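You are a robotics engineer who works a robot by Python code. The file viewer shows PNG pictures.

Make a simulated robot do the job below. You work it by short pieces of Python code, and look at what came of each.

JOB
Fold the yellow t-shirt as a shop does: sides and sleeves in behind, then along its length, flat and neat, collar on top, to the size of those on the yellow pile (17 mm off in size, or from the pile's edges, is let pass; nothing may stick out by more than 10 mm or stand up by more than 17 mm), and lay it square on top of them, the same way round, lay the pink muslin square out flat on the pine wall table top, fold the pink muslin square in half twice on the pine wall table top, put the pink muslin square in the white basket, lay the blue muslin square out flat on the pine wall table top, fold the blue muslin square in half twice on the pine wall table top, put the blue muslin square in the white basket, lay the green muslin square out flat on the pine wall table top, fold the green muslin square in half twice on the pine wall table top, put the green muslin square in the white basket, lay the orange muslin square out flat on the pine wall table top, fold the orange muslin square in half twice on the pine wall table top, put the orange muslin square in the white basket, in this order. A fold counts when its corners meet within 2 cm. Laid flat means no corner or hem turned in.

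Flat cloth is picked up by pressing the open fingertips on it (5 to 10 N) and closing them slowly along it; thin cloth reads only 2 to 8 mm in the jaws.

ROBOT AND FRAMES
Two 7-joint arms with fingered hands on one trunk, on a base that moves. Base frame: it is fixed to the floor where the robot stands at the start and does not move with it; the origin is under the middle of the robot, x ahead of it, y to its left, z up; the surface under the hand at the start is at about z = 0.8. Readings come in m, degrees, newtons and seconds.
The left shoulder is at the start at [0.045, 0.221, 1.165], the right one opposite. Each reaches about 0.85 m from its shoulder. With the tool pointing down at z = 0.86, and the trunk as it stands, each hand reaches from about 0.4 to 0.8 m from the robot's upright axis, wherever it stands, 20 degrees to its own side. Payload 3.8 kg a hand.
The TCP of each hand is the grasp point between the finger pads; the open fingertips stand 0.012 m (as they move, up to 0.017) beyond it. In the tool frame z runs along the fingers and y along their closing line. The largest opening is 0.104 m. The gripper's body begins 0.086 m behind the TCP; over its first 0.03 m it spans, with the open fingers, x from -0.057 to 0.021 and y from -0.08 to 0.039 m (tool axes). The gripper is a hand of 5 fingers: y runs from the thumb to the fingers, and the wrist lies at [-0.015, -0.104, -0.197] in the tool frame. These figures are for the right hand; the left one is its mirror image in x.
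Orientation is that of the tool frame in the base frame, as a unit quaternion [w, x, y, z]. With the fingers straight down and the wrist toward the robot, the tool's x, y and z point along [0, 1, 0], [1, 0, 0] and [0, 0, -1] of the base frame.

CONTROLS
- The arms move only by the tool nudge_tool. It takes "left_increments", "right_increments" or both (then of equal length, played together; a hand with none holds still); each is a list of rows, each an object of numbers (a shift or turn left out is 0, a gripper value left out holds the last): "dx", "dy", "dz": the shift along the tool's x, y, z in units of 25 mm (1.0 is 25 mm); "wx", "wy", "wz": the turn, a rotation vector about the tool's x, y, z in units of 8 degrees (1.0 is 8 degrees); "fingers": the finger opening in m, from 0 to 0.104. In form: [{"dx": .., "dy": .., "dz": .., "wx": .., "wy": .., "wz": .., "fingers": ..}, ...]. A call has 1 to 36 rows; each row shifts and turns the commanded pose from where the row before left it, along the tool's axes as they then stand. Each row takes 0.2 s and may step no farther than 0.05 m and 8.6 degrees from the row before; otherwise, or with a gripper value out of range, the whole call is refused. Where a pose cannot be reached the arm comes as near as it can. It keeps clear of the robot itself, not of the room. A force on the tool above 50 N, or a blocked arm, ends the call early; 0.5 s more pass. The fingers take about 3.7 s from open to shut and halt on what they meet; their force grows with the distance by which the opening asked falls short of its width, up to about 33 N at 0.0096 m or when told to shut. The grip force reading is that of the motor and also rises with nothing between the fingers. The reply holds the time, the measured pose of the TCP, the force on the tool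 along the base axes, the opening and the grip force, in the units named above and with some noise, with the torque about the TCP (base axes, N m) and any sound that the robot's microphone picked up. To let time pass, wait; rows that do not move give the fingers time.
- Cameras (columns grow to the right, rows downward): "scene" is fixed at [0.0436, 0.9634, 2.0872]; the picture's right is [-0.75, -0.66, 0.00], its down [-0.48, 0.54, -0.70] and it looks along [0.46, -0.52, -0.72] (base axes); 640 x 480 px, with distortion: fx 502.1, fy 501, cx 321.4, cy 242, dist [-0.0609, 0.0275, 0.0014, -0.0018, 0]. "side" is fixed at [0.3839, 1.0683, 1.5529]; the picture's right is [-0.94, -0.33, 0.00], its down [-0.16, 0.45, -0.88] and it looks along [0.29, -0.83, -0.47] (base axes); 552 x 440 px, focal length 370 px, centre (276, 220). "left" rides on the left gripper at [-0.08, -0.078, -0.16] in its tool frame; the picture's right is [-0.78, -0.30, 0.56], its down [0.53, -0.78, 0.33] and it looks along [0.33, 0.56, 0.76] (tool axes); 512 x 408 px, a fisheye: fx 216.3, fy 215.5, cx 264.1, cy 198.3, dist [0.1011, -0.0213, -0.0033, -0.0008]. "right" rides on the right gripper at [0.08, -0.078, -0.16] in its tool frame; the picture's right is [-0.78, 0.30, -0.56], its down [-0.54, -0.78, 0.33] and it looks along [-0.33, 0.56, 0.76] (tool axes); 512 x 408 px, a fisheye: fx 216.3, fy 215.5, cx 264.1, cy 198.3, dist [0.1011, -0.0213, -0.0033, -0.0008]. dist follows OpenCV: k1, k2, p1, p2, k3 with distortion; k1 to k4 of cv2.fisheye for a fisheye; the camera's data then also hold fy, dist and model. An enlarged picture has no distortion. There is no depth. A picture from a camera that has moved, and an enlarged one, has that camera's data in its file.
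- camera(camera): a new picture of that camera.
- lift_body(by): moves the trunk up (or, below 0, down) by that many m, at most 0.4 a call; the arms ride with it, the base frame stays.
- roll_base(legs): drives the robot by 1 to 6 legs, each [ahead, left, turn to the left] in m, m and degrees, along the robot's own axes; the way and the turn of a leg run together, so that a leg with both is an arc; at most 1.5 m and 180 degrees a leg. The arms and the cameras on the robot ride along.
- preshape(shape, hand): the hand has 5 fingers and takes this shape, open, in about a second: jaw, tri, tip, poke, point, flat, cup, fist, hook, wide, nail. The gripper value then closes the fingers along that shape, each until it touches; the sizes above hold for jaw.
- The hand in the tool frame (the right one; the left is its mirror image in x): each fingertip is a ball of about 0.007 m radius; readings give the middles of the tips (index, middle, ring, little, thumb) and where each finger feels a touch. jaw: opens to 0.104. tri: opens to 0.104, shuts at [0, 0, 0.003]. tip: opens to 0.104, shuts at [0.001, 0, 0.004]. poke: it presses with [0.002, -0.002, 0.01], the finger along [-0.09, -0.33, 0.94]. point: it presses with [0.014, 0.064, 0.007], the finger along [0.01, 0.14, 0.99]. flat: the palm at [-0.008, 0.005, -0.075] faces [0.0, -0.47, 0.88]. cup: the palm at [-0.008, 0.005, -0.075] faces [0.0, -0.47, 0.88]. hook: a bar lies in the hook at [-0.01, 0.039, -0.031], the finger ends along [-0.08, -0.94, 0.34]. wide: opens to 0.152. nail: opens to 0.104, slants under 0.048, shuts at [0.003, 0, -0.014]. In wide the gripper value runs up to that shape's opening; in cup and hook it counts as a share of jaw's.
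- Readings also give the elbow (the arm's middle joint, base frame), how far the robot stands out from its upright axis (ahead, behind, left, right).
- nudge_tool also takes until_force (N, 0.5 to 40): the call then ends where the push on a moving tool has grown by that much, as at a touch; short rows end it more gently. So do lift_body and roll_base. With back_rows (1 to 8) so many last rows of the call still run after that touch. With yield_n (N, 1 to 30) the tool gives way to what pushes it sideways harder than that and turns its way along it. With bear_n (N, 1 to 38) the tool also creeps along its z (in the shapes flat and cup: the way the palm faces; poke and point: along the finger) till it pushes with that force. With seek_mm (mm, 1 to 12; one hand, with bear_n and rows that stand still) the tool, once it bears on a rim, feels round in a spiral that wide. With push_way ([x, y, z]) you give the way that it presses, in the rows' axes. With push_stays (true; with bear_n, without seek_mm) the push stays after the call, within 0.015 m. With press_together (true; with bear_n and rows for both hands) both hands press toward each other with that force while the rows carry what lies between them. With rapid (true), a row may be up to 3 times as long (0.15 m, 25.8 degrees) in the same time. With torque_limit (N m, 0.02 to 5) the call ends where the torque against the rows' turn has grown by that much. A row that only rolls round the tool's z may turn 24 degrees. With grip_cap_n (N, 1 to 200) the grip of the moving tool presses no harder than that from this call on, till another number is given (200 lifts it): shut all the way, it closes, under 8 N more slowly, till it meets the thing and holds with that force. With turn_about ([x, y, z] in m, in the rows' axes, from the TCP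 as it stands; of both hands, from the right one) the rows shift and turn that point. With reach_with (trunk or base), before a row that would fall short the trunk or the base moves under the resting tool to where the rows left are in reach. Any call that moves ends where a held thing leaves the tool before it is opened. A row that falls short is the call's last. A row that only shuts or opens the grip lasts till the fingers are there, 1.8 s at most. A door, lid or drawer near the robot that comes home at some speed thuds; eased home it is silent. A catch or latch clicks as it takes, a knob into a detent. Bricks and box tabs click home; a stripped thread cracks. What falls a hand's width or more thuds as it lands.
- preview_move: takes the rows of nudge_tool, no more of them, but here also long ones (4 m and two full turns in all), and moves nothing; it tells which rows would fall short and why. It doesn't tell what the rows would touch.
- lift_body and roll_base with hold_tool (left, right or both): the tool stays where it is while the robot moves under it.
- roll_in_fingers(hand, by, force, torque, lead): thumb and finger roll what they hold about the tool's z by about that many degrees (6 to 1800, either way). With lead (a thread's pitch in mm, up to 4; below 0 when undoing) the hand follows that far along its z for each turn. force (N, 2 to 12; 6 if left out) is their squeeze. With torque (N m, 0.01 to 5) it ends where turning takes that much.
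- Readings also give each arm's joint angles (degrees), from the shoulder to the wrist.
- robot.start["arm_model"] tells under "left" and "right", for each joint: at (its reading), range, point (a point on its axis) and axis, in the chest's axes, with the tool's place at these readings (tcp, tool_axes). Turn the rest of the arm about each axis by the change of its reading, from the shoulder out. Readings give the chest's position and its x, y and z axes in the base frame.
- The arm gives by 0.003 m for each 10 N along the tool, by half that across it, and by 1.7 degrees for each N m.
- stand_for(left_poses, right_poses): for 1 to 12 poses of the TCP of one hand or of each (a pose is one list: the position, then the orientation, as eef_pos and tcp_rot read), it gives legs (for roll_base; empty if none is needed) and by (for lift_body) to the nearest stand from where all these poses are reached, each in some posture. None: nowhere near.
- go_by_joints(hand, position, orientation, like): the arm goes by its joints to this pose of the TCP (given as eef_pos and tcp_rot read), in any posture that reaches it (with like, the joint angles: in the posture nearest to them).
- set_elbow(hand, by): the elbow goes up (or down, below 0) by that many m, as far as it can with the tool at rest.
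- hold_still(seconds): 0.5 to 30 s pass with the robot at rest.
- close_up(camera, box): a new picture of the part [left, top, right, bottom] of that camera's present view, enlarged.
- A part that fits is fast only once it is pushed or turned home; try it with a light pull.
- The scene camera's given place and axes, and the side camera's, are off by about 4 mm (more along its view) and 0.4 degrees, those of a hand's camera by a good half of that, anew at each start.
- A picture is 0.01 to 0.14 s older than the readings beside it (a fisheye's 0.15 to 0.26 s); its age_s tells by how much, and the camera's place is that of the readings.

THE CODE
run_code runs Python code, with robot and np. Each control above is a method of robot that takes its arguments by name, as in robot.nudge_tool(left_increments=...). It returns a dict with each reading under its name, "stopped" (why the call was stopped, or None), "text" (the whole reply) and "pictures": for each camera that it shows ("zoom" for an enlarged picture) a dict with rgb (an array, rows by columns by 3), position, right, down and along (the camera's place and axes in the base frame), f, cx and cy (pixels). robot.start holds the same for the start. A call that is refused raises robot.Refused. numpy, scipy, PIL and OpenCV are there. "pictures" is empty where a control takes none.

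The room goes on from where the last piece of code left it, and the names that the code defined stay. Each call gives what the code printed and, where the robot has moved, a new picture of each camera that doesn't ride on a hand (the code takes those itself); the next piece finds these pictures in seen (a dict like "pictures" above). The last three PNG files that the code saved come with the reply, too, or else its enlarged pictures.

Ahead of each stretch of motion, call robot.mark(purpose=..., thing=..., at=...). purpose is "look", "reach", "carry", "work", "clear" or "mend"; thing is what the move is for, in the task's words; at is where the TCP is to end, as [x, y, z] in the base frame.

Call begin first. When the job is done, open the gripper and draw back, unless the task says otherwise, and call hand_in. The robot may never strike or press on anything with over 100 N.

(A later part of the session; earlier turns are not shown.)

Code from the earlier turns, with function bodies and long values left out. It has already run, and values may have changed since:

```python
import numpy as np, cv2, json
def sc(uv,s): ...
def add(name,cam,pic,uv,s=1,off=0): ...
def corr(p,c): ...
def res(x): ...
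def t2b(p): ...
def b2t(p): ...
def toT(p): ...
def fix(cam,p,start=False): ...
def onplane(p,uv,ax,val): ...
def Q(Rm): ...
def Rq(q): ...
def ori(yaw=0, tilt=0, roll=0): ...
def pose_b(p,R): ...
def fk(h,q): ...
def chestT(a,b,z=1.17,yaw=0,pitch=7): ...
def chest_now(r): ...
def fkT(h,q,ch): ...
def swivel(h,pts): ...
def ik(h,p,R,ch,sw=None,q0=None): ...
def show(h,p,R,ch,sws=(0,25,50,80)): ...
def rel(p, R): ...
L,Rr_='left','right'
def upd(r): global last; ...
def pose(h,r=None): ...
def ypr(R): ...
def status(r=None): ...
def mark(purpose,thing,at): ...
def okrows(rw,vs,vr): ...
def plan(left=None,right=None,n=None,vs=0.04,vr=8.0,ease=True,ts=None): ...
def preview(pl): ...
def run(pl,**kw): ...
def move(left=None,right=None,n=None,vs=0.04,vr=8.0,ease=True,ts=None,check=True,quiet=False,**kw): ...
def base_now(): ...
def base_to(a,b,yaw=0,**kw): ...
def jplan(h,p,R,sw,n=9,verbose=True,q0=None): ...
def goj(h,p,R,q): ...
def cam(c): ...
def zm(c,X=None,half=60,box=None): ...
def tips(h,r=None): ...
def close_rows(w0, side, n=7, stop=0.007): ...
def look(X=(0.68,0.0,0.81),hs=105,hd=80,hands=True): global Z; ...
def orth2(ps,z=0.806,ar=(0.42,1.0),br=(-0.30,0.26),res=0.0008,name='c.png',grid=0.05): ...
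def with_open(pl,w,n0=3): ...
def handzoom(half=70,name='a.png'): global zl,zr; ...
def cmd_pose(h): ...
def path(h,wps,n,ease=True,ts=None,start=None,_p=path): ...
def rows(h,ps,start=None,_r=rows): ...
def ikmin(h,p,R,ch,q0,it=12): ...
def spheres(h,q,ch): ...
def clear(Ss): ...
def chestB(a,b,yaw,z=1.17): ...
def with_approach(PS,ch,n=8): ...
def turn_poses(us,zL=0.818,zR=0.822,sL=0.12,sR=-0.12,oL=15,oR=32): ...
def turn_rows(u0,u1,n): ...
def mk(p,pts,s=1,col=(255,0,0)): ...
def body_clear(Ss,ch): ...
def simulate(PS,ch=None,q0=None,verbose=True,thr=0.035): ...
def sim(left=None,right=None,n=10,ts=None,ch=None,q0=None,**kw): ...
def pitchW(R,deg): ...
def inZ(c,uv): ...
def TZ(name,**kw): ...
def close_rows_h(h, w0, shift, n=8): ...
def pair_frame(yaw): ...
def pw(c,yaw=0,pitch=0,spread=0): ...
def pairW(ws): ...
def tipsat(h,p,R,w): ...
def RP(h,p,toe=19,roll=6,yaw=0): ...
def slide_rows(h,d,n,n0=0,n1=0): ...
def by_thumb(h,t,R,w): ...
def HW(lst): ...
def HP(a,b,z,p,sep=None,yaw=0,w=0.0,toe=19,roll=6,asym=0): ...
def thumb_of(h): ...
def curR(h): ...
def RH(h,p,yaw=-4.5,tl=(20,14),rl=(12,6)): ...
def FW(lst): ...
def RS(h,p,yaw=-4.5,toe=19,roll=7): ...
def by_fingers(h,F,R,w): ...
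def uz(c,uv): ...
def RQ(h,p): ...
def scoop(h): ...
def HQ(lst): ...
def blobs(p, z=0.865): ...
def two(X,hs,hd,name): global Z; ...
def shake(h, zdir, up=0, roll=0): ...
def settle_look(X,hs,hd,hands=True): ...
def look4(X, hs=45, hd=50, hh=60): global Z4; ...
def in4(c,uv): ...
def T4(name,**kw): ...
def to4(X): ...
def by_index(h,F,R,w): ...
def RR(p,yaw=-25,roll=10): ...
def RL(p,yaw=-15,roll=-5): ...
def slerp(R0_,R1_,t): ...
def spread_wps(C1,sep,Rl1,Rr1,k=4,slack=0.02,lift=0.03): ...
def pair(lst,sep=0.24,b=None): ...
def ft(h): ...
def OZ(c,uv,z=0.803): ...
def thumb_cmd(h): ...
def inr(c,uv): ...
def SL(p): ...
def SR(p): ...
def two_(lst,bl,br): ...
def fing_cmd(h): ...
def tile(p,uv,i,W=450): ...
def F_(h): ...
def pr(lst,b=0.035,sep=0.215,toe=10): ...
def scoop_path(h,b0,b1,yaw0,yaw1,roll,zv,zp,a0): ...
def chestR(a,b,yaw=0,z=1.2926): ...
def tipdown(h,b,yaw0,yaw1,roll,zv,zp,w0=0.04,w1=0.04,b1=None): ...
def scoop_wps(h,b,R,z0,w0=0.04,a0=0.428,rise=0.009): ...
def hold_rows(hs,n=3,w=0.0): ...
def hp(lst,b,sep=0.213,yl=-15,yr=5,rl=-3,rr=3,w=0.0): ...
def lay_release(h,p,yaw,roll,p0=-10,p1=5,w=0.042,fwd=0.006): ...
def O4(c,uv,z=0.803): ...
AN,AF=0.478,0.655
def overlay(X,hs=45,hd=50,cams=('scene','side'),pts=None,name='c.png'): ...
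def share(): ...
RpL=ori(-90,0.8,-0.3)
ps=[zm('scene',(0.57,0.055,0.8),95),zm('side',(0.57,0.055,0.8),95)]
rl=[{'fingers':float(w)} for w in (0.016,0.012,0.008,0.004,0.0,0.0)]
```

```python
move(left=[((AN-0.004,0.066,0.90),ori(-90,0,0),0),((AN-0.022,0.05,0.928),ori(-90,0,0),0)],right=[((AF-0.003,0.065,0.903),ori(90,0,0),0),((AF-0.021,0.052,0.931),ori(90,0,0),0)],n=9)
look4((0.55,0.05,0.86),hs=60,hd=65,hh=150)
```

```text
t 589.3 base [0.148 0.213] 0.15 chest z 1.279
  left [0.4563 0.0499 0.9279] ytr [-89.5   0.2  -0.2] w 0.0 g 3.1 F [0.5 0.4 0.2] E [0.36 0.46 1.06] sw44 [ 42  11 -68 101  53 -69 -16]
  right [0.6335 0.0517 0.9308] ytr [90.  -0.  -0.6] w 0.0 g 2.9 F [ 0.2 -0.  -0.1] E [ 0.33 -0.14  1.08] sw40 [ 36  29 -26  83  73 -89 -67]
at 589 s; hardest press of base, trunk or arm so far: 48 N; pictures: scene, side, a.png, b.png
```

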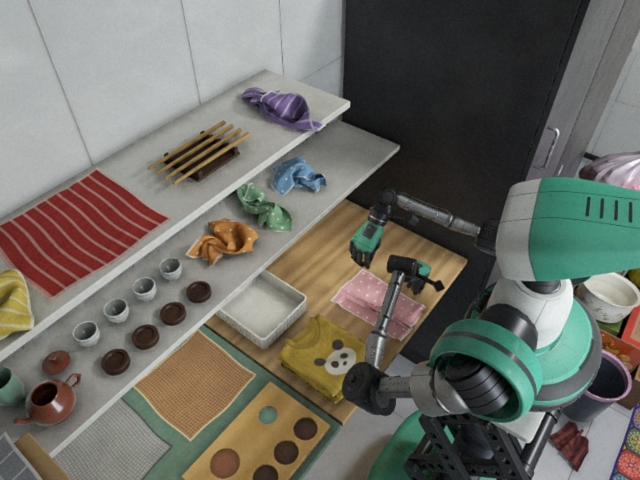

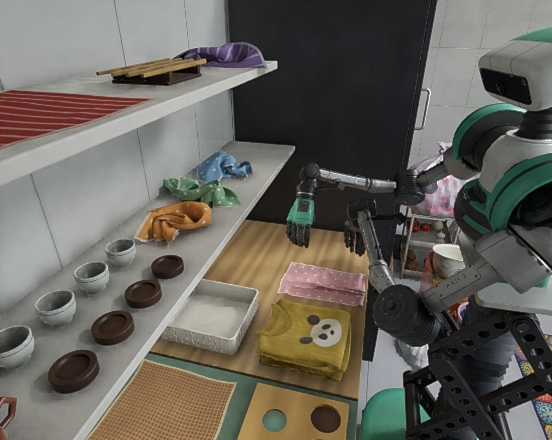

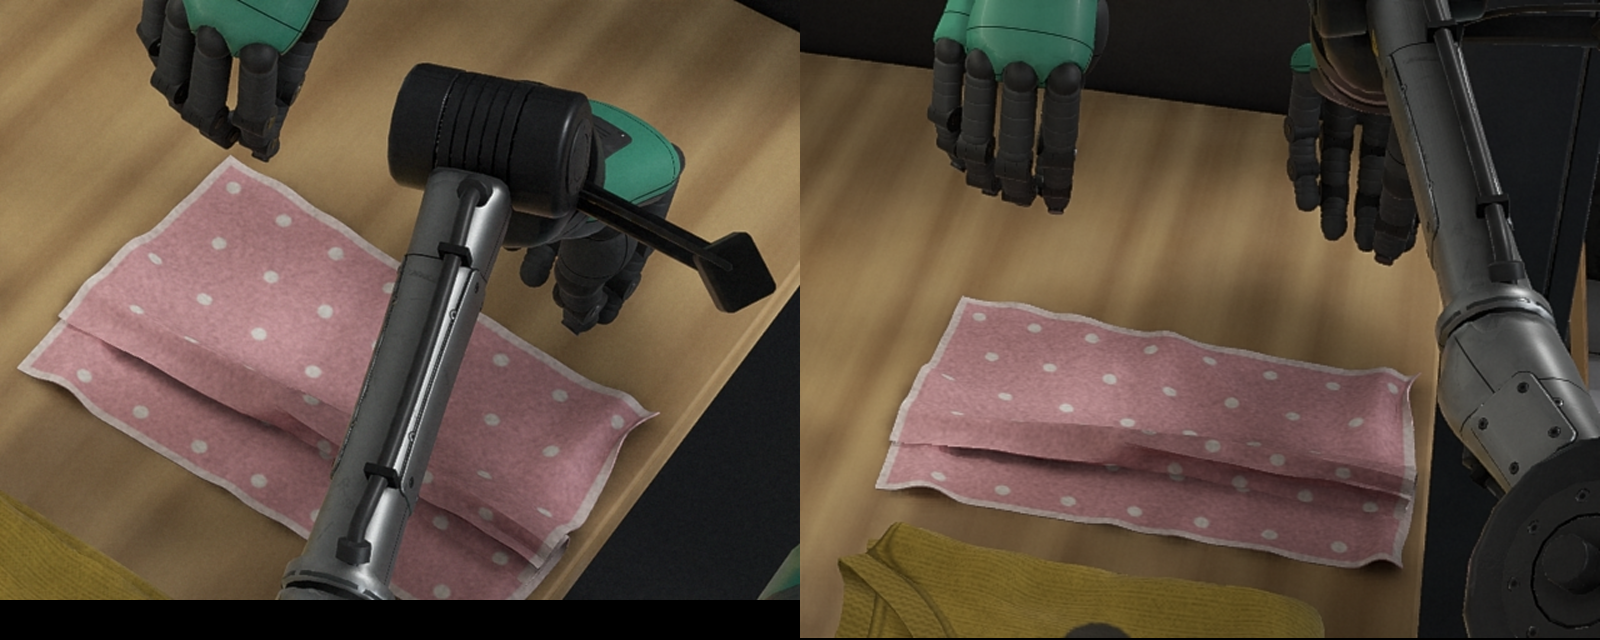

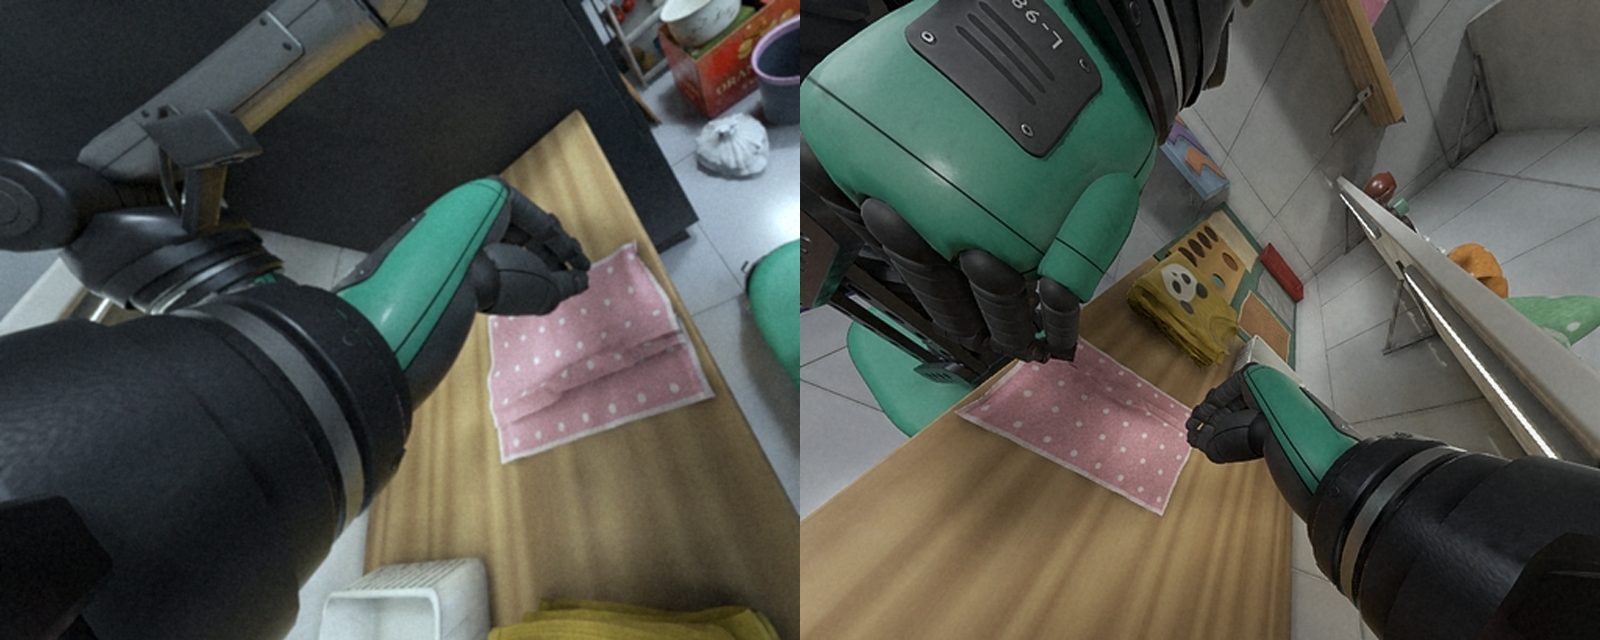

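```python
ps=[zm('scene',(0.57,0.09,0.8),80),zm('side',(0.57,0.09,0.8),80)]
orth2(ps,0.803,(0.40,0.76),(-0.08,0.26),0.0005,grid=0.02)
look4((0.46,0.10,0.81),hs=35,hd=35,hh=70)
```

```text
at 589 s; hardest press of base, trunk or arm so far: 48 N; pictures: c.png, a.png, b.png
```

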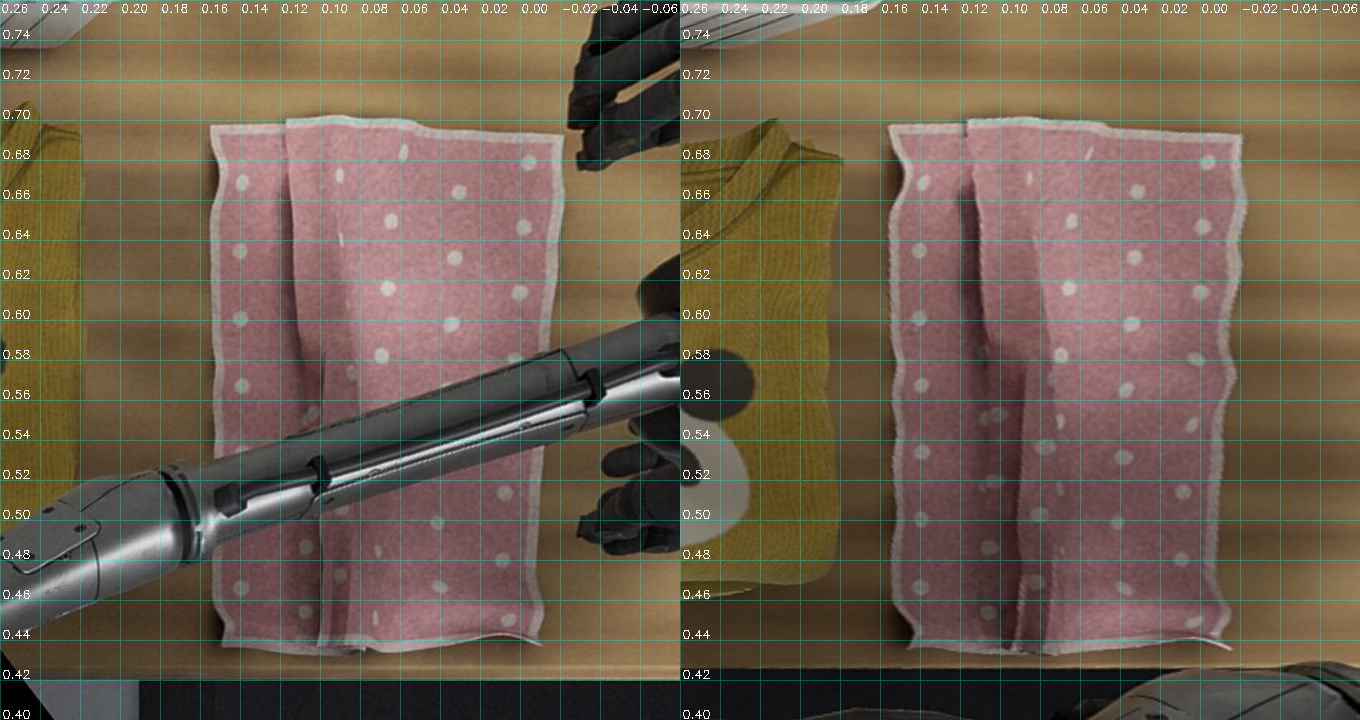

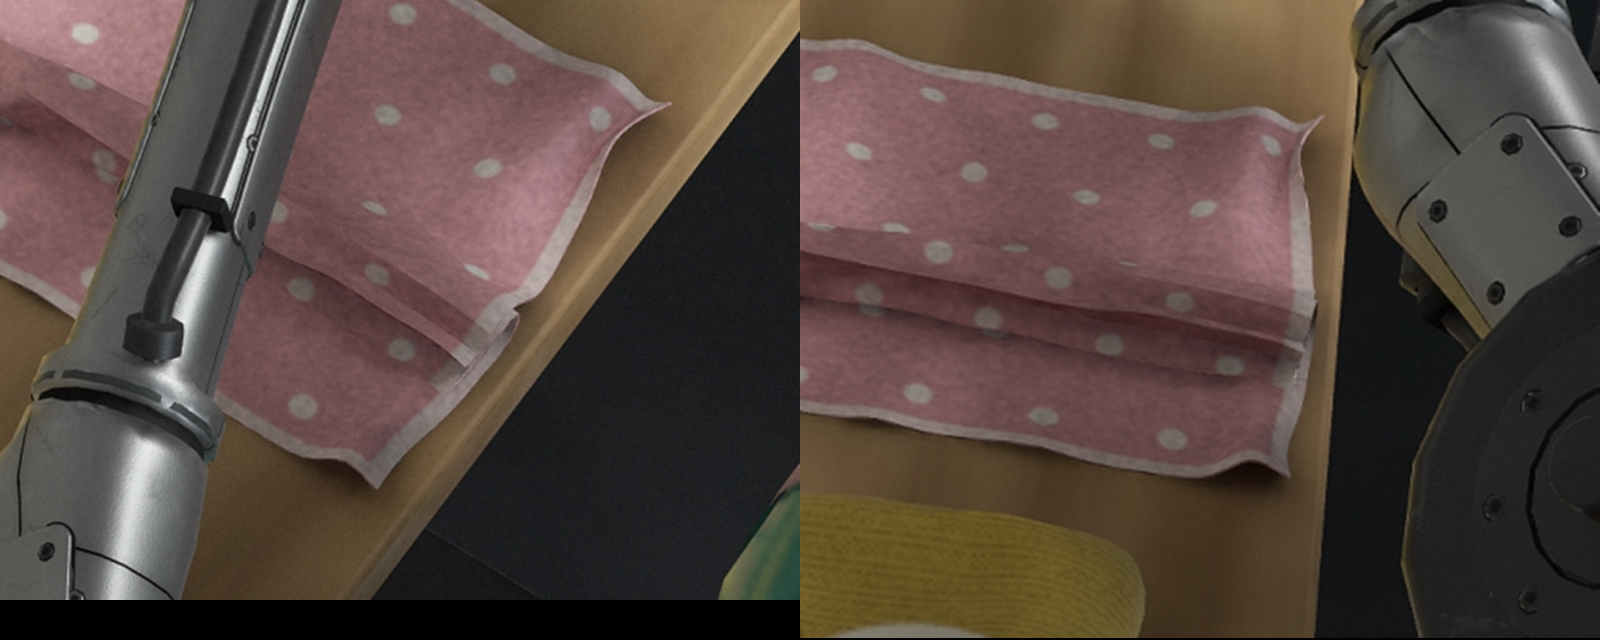

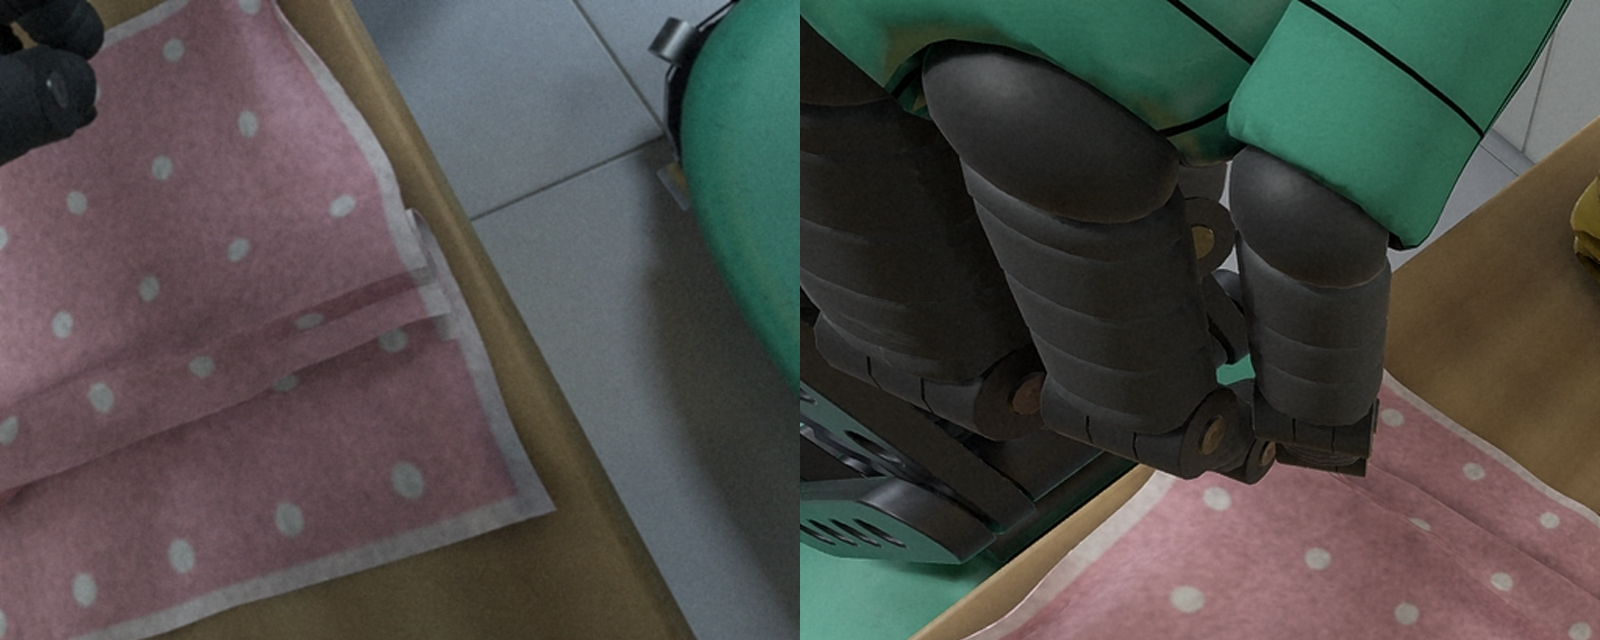

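```python
mark('mend','pink muslin square',(0.45,0.14,0.83))
ch=chestR(-0.053,0.167,0,1.279)
Rl0,Rr0=ori(-32,-4,-3),ori(18,-4,4)
wl=[((0.36,0.12,0.90),ori(-55,0,-1),0.025),by_fingers(L,(0.468,0.127,0.845),Rl0,0.04),by_fingers(L,(0.472,0.126,0.822),Rl0,0.04)]
wr=[((0.445,-0.01,0.90),ori(45,0,2),0.025),by_fingers(Rr_,(0.472,0.015,0.848),Rr0,0.04),by_fingers(Rr_,(0.472,0.017,0.825),Rr0,0.04)]
e,aa,wo,q=sim(left=wl,right=wr,n=20,ch=ch)
assert aa[0]>0.005
base_to(-0.053,0.167,0)
e,aa,wo,q=sim(left=wl,right=wr,n=20)
assert aa[0]>0.005
move(left=wl,right=wr)
look4((0.46,0.075,0.81),hs=40,hd=40,hh=80)
```

```text
err {'left': 0, 'right': 0} arm-arm (0.013, 'cam', 'cam', 19) {}
   left [ 37.  14. -55.  78.  30. -58.  17.] sw42 E [0.15 0.44 1.05]
   right [ 16.  22. -22.  92.  27. -64.   4.] sw30 E [ 0.06 -0.16  1.02]
t 591.4 base [-0.049  0.167] 0.05 chest z 1.279
  left [0.2609 0.0044 0.9285] ytr [-89.5   0.2  -0.1] w 0.0 g 2.8 F [ 0.2 -0.   0.4] E [0.17 0.42 1.06] sw44 [ 42  11 -68 101  53 -69 -16]
  right [0.4383 0.0067 0.9322] ytr [90.  -0.  -0.6] w 0.0 g 2.6 F [0.  0.  0.1] E [ 0.14 -0.19  1.08] sw40 [ 36  29 -26  83  73 -89 -67]
err {'left': 0, 'right': 0} arm-arm (0.013, 'cam', 'cam', 19) {}
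   left [ 37.  15. -55.  79.  30. -58.  18.] sw42 E [0.15 0.44 1.05]
   right [ 15.  23. -22.  94.  27. -64.   5.] sw30 E [ 0.06 -0.16  1.02]
t 594.7 base [-0.049  0.167] 0.05 chest z 1.279
  left [0.4512 0.1413 0.8275] ytr [-32.   -4.1  -3.2] w 0.0403 g 0.0 F [ 0.5 -0.   0.5] E [0.15 0.44 1.05] sw42 [ 36  15 -54  80  29 -58  17]
  right [0.4487 0.0097 0.8301] ytr [18.  -4.1  4.1] w 0.0403 g 0.1 F [0.1 0.1 0.1] E [ 0.06 -0.16  1.02] sw31 [ 15  23 -22  94  28 -64   5]
at 595 s; hardest press of base, trunk or arm so far: 48 N; pictures: scene, side, a.png, b.png
```

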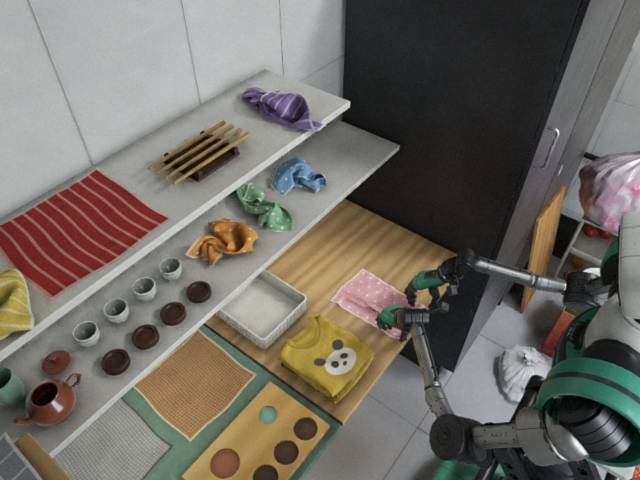

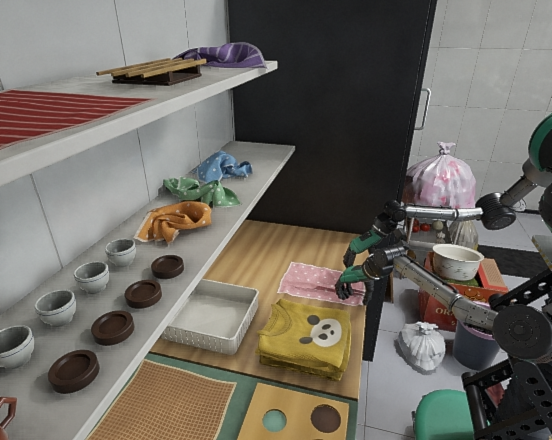

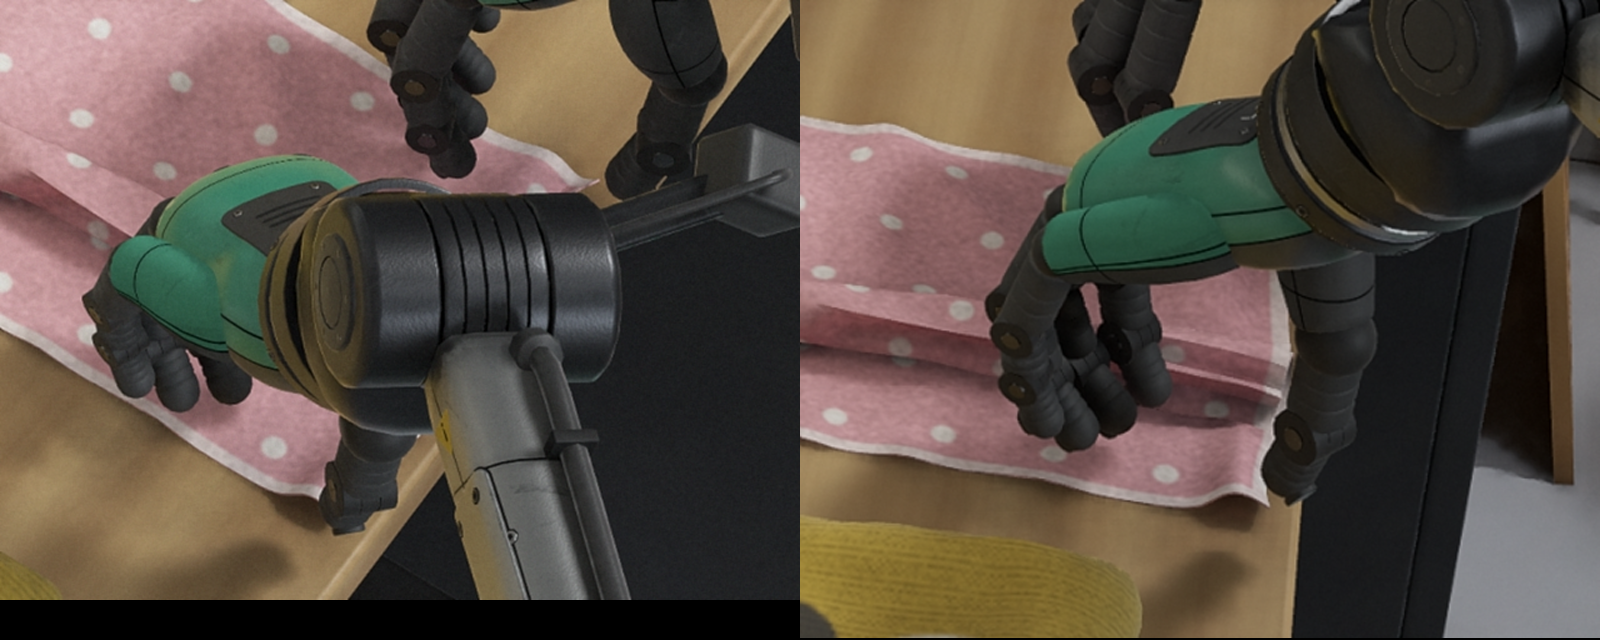

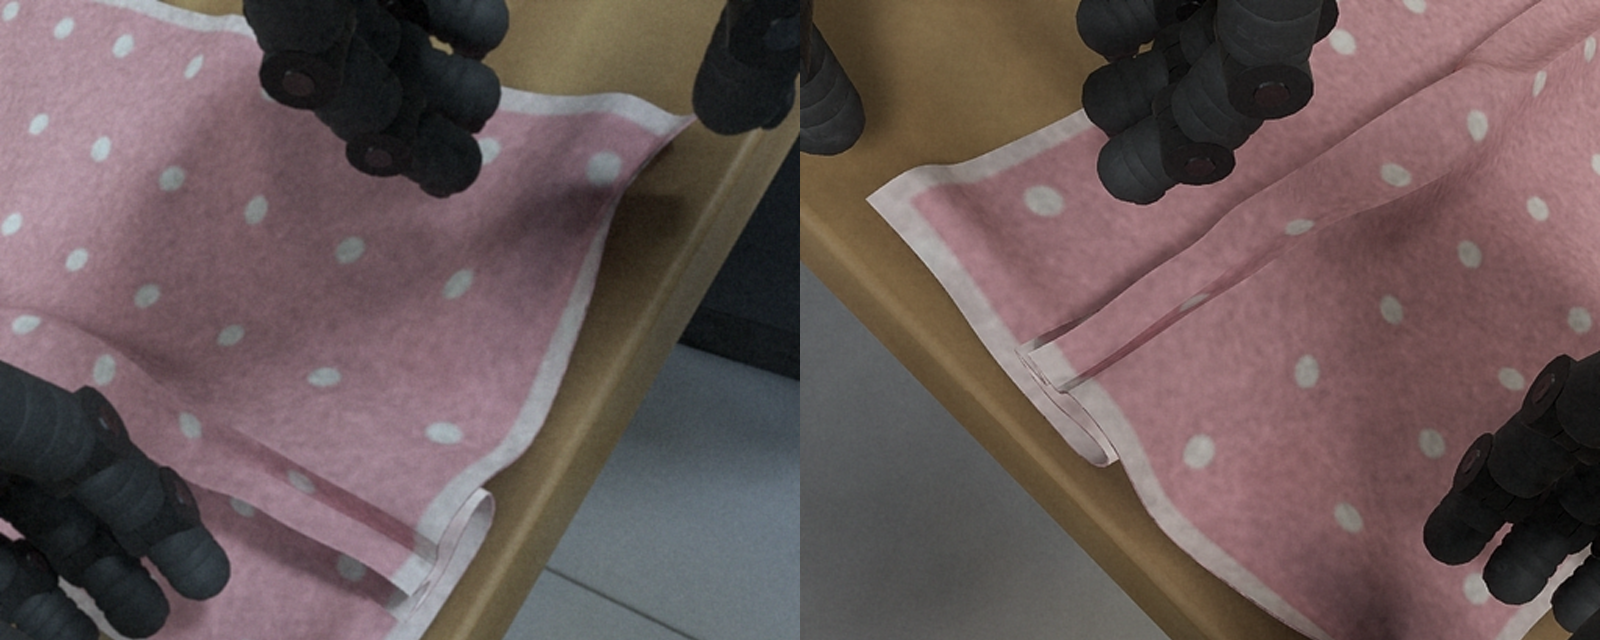

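```python
move(left=[by_fingers(L,(0.473,0.126,0.8045),Rl0,0.04)],right=[by_fingers(Rr_,(0.473,0.018,0.8075),Rr0,0.04)],n=4)
assert F_(L)[2]>1.5 and F_(Rr_)[2]>1.5
wl=[by_fingers(L,(0.466,0.166,0.8047),ori(-22,-4,-3),0.04)]; wr=[by_fingers(Rr_,(0.466,-0.036,0.8077),ori(12,-4,4),0.04)]
move(left=wl,right=wr,n=8)
look4((0.48,0.065,0.81),hs=60,hd=60,hh=110)
```

```text
t 596.0 base [-0.049  0.167] 0.05 chest z 1.279
  left [0.4513 0.1397 0.8121] ytr [-32.   -3.7  -3.1] w 0.0406 g 0.1 F [1.2 0.3 4.6] E [0.15 0.43 1.05] sw41 [ 36  14 -55  77  29 -56  17]
  right [0.4484 0.0092 0.8149] ytr [18.1 -3.7  4. ] w 0.0403 g 0.1 F [ 0.5 -0.   4.1] E [ 0.06 -0.16  1.02] sw31 [ 14  22 -22  92  27 -61   4]
t 598.1 base [-0.049  0.167] 0.05 chest z 1.279
  left [0.4409 0.1769 0.8125] ytr [-22.2  -4.1  -2.5] w 0.0409 g 0.1 F [ 0.4 -0.6  2.8] E [0.13 0.46 1.04] sw40 [ 31  18 -52  85  21 -60  28]
  right [ 0.4392 -0.0416  0.8162] ytr [12.1 -3.8  3.7] w 0.0403 g 0.0 F [0.6 1.  4.6] E [ 0.04 -0.18  1.02] sw34 [ 10  26 -18  95  28 -61   7]
at 598 s; hardest press of base, trunk or arm so far: 48 N; pictures: scene, side, a.png, b.png
```

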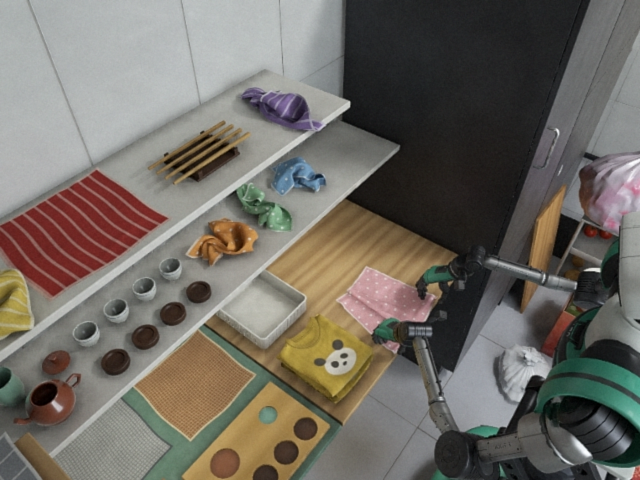

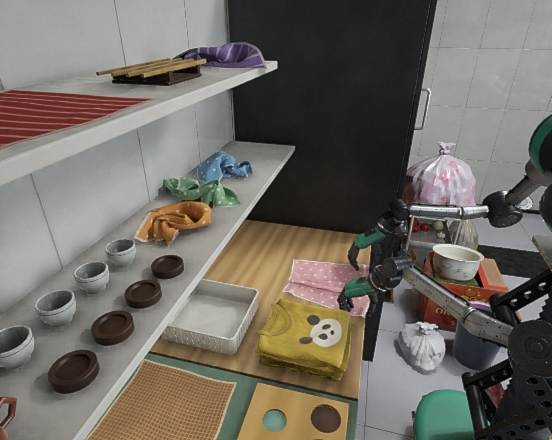

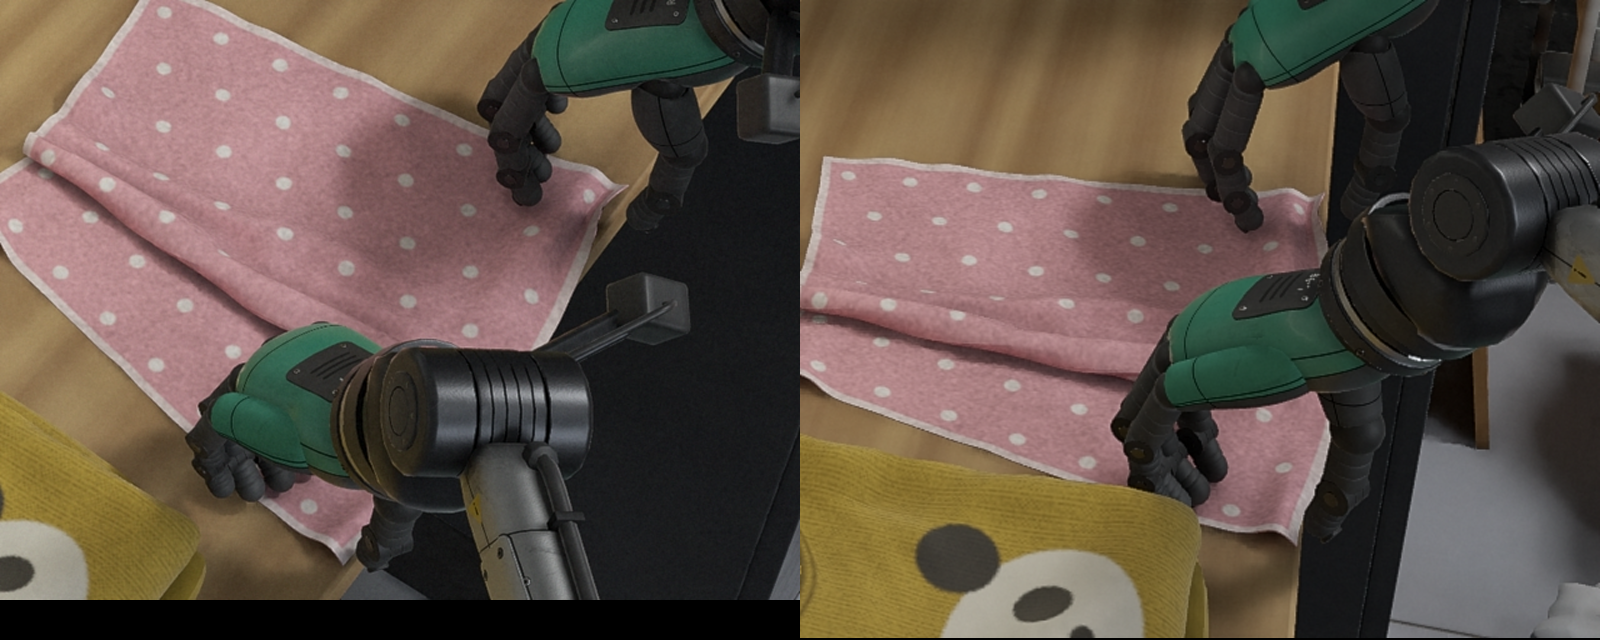

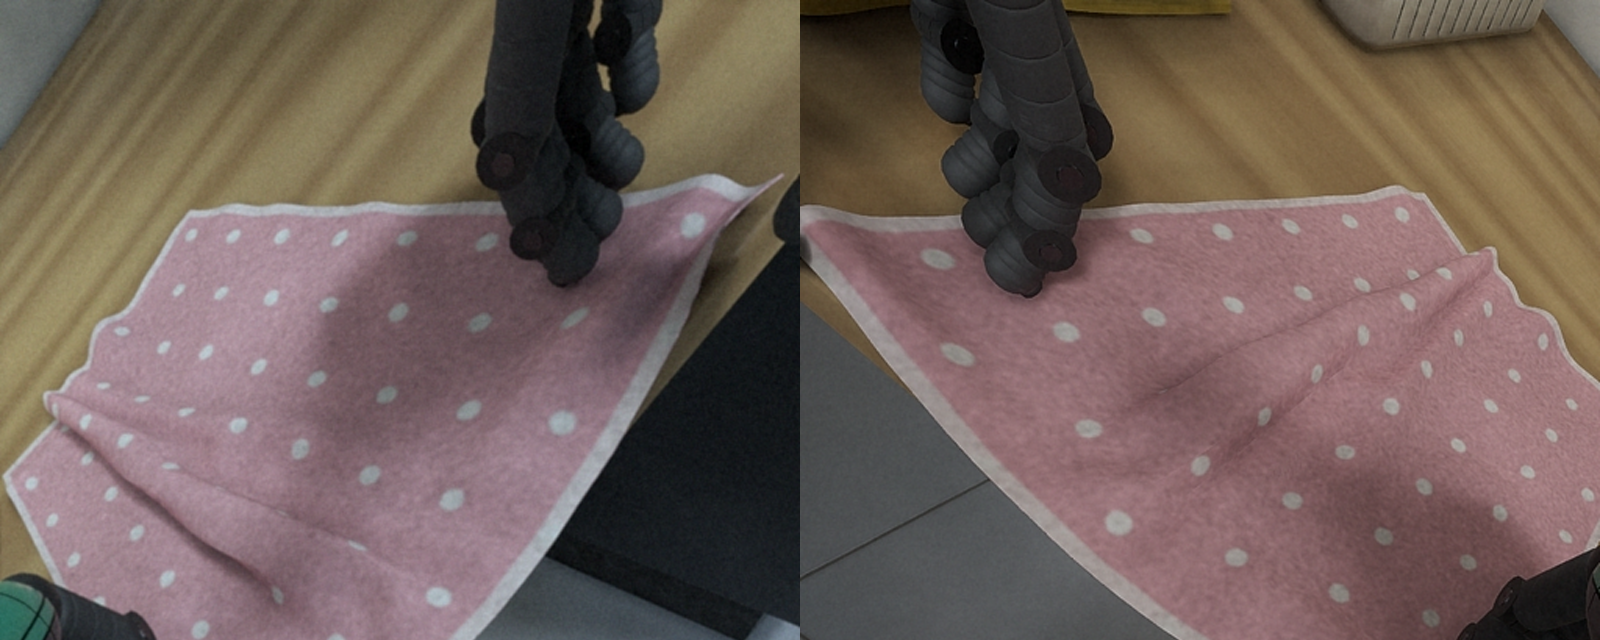

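```python
wl=tipdown(L,0.166,-22,-18,-2,0.8046,0.8028,b1=0.166); wr=tipdown(Rr_,-0.036,12,12,3,0.8080,0.8068,b1=-0.036)
e,aa,wo,q=sim(left=wl,right=wr,n=12)
assert aa[0]>0.005
move(left=wl,right=wr,n=10)
def scoop_close(specs,a0=0.4265,rise=0.012,w0=0.04):
    W={h:scoop_wps(h,b,R,z,w0=w0,a0=a0,rise=rise) for h,(b,R,z) in specs.items()}
    pl=plan(**W,n=10,ease=False,ts=[0.2,0.4,0.6,0.8,1.0])
    for k in pl: pl[k]+=[{'fingers':0.0}]*2
    assert 'every row is in reach' in preview(pl); run(pl); status()
look4((0.43,0.065,0.80),hs=55,hd=55,hh=130)
```

```text
err {'left': 0.0001, 'right': 0} arm-arm (0.077, 'cam', 'cam', 0) {('left', 'pile'): (0.023, 'knuck', 3), ('left', 'body'): (-0.076, 'elbow', 10)}
   left [-14. -19.  -2.  81. -61.  21.  38.] sw-37 E [-0.07  0.29  1.  ]
   right [-15.  21. -12.  88.  15.  16.   5.] sw34 E [-0.08 -0.15  1.01]
t 600.9 base [-0.049  0.167] 0.05 chest z 1.279
  left [0.4122 0.1722 0.7876] ytr [-17.9  46.2  -2.2] w 0.0409 g 0.0 F [0.  0.1 5.7] E [0.01 0.46 1.  ] sw27 [  5  19 -51  81 -99 -31 124]
  right [ 0.4108 -0.0403  0.7936] ytr [11.8 46.   2.9] w 0.0409 g 0.1 F [ 0.9 -0.1  4.1] E [-0.08 -0.15  1.01] sw33 [-16  21 -12  89  15  16   5]
at 601 s; hardest press of base, trunk or arm so far: 48 N; pictures: scene, side, a.png, b.png
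```

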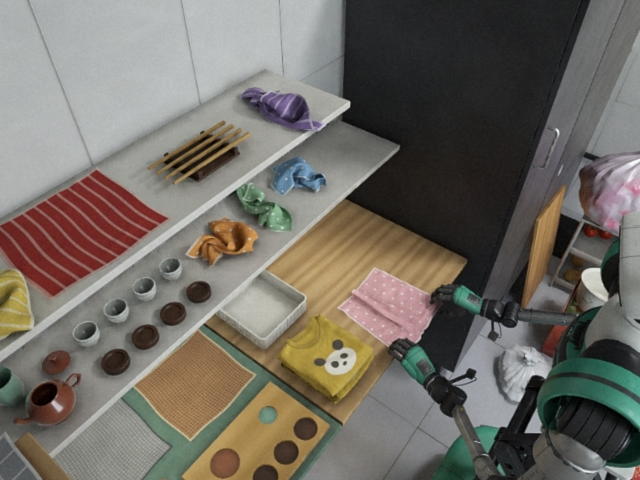

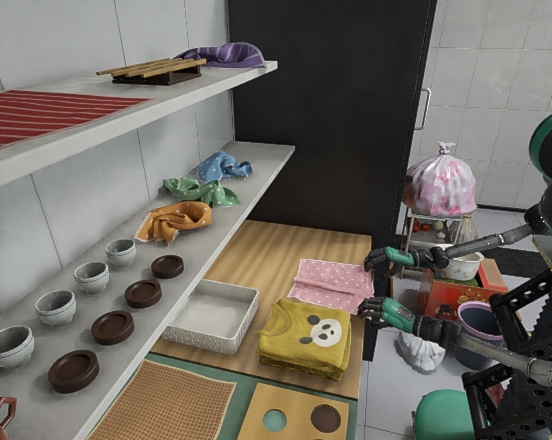

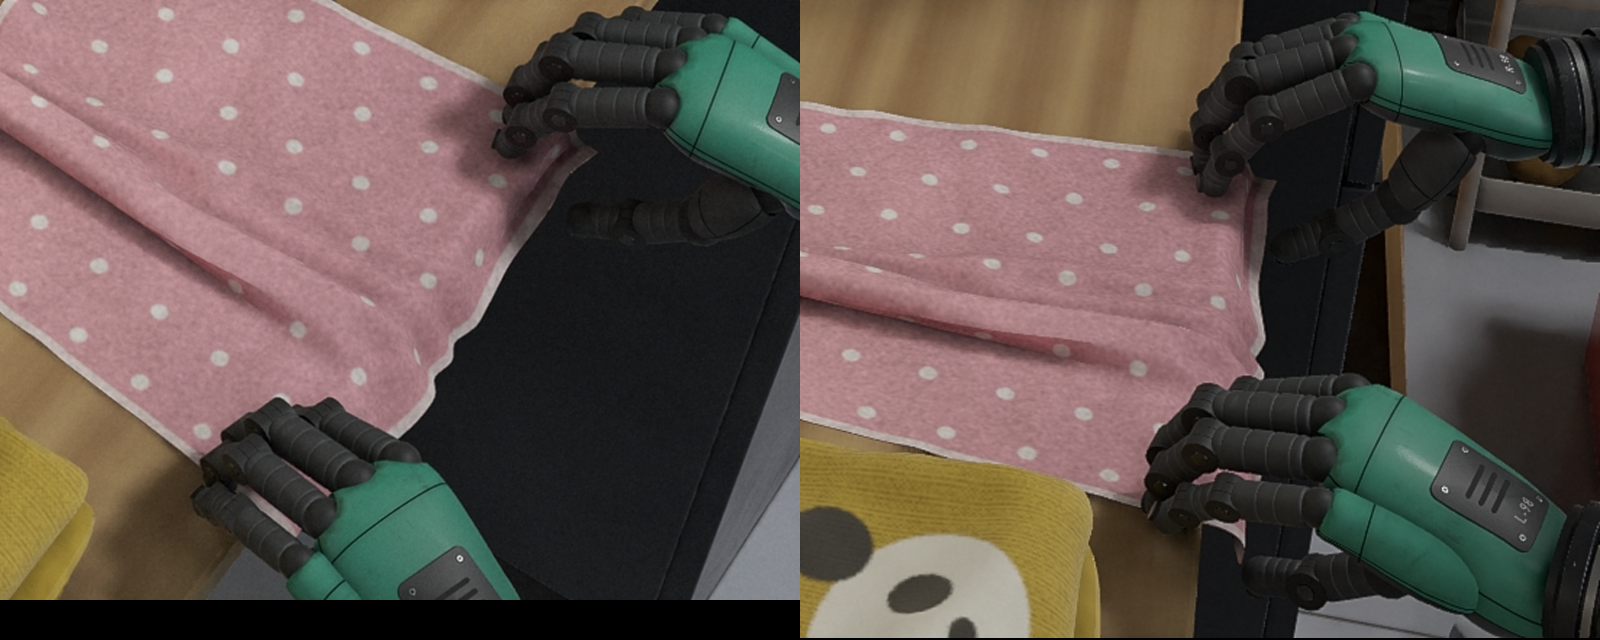

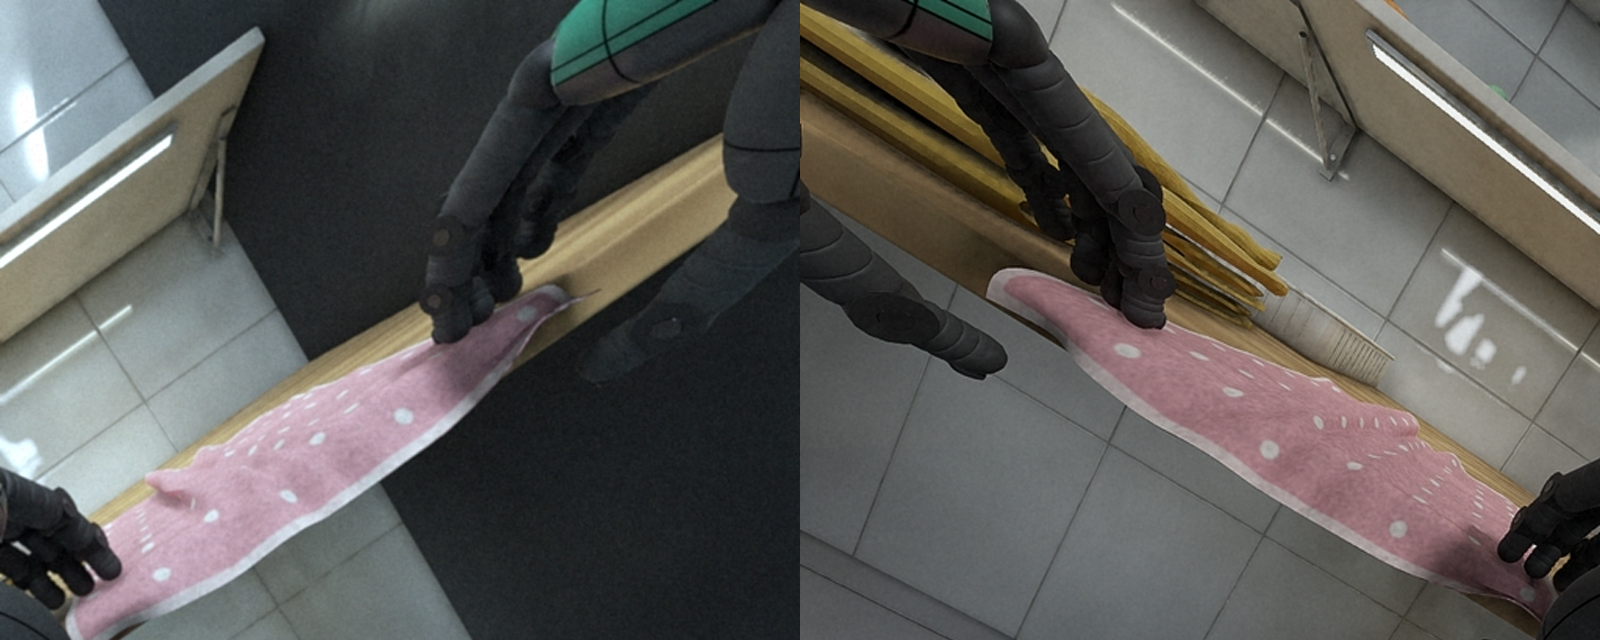

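```python
scoop_close({L:(0.166,ori(-18,46,-2),0.8030),Rr_:(-0.036,ori(12,46,3),0.8068)})
ft(L);ft(Rr_)
look4((0.43,0.065,0.81),hs=55,hd=55,hh=130)
```

```text
t 604.0 base [-0.049  0.167] 0.05 chest z 1.279
  left [0.419  0.1682 0.8138] ytr [-17.9  45.6  -1.9] w 0.0095 g 14.0 F [-1.  -0.1  0.5] E [-0.    0.46  1.  ] sw24 [  3  19 -47  87 -92 -27 113]
  right [ 0.42   -0.038   0.8166] ytr [11.7 45.5  3.1] w 0.0 g 12.6 F [-0.2 -0.2  0.1] E [-0.08 -0.15  1.01] sw32 [-16  21 -10  94  15  10   5]
    left_width: 0.0095
    left_gripper_force: 14.0
    left_fingertips: [[-0.0077, 0.0096, 0.003], [0.0108, 0.0093, 0.0021], [0.0278, 0.0073, 0.0004], [0.0422, 0.009, -0.0125], [-0.002, -0.003, -0.0002]]
    right_width: 0.0
    right_gripper_force: 12.6
    right_fingertips: [[0.0069, 0.005, 0.0045], [-0.011, 0.0017, 0.0041], [-0.0267, 0.0144, 0.0007], [-0.0418, 0.0014, -0.0122], [-0.0001, -0.0074, 0.004]]
at 604 s; hardest press of base, trunk or arm so far: 48 N; pictures: scene, side, a.png, b.png
```

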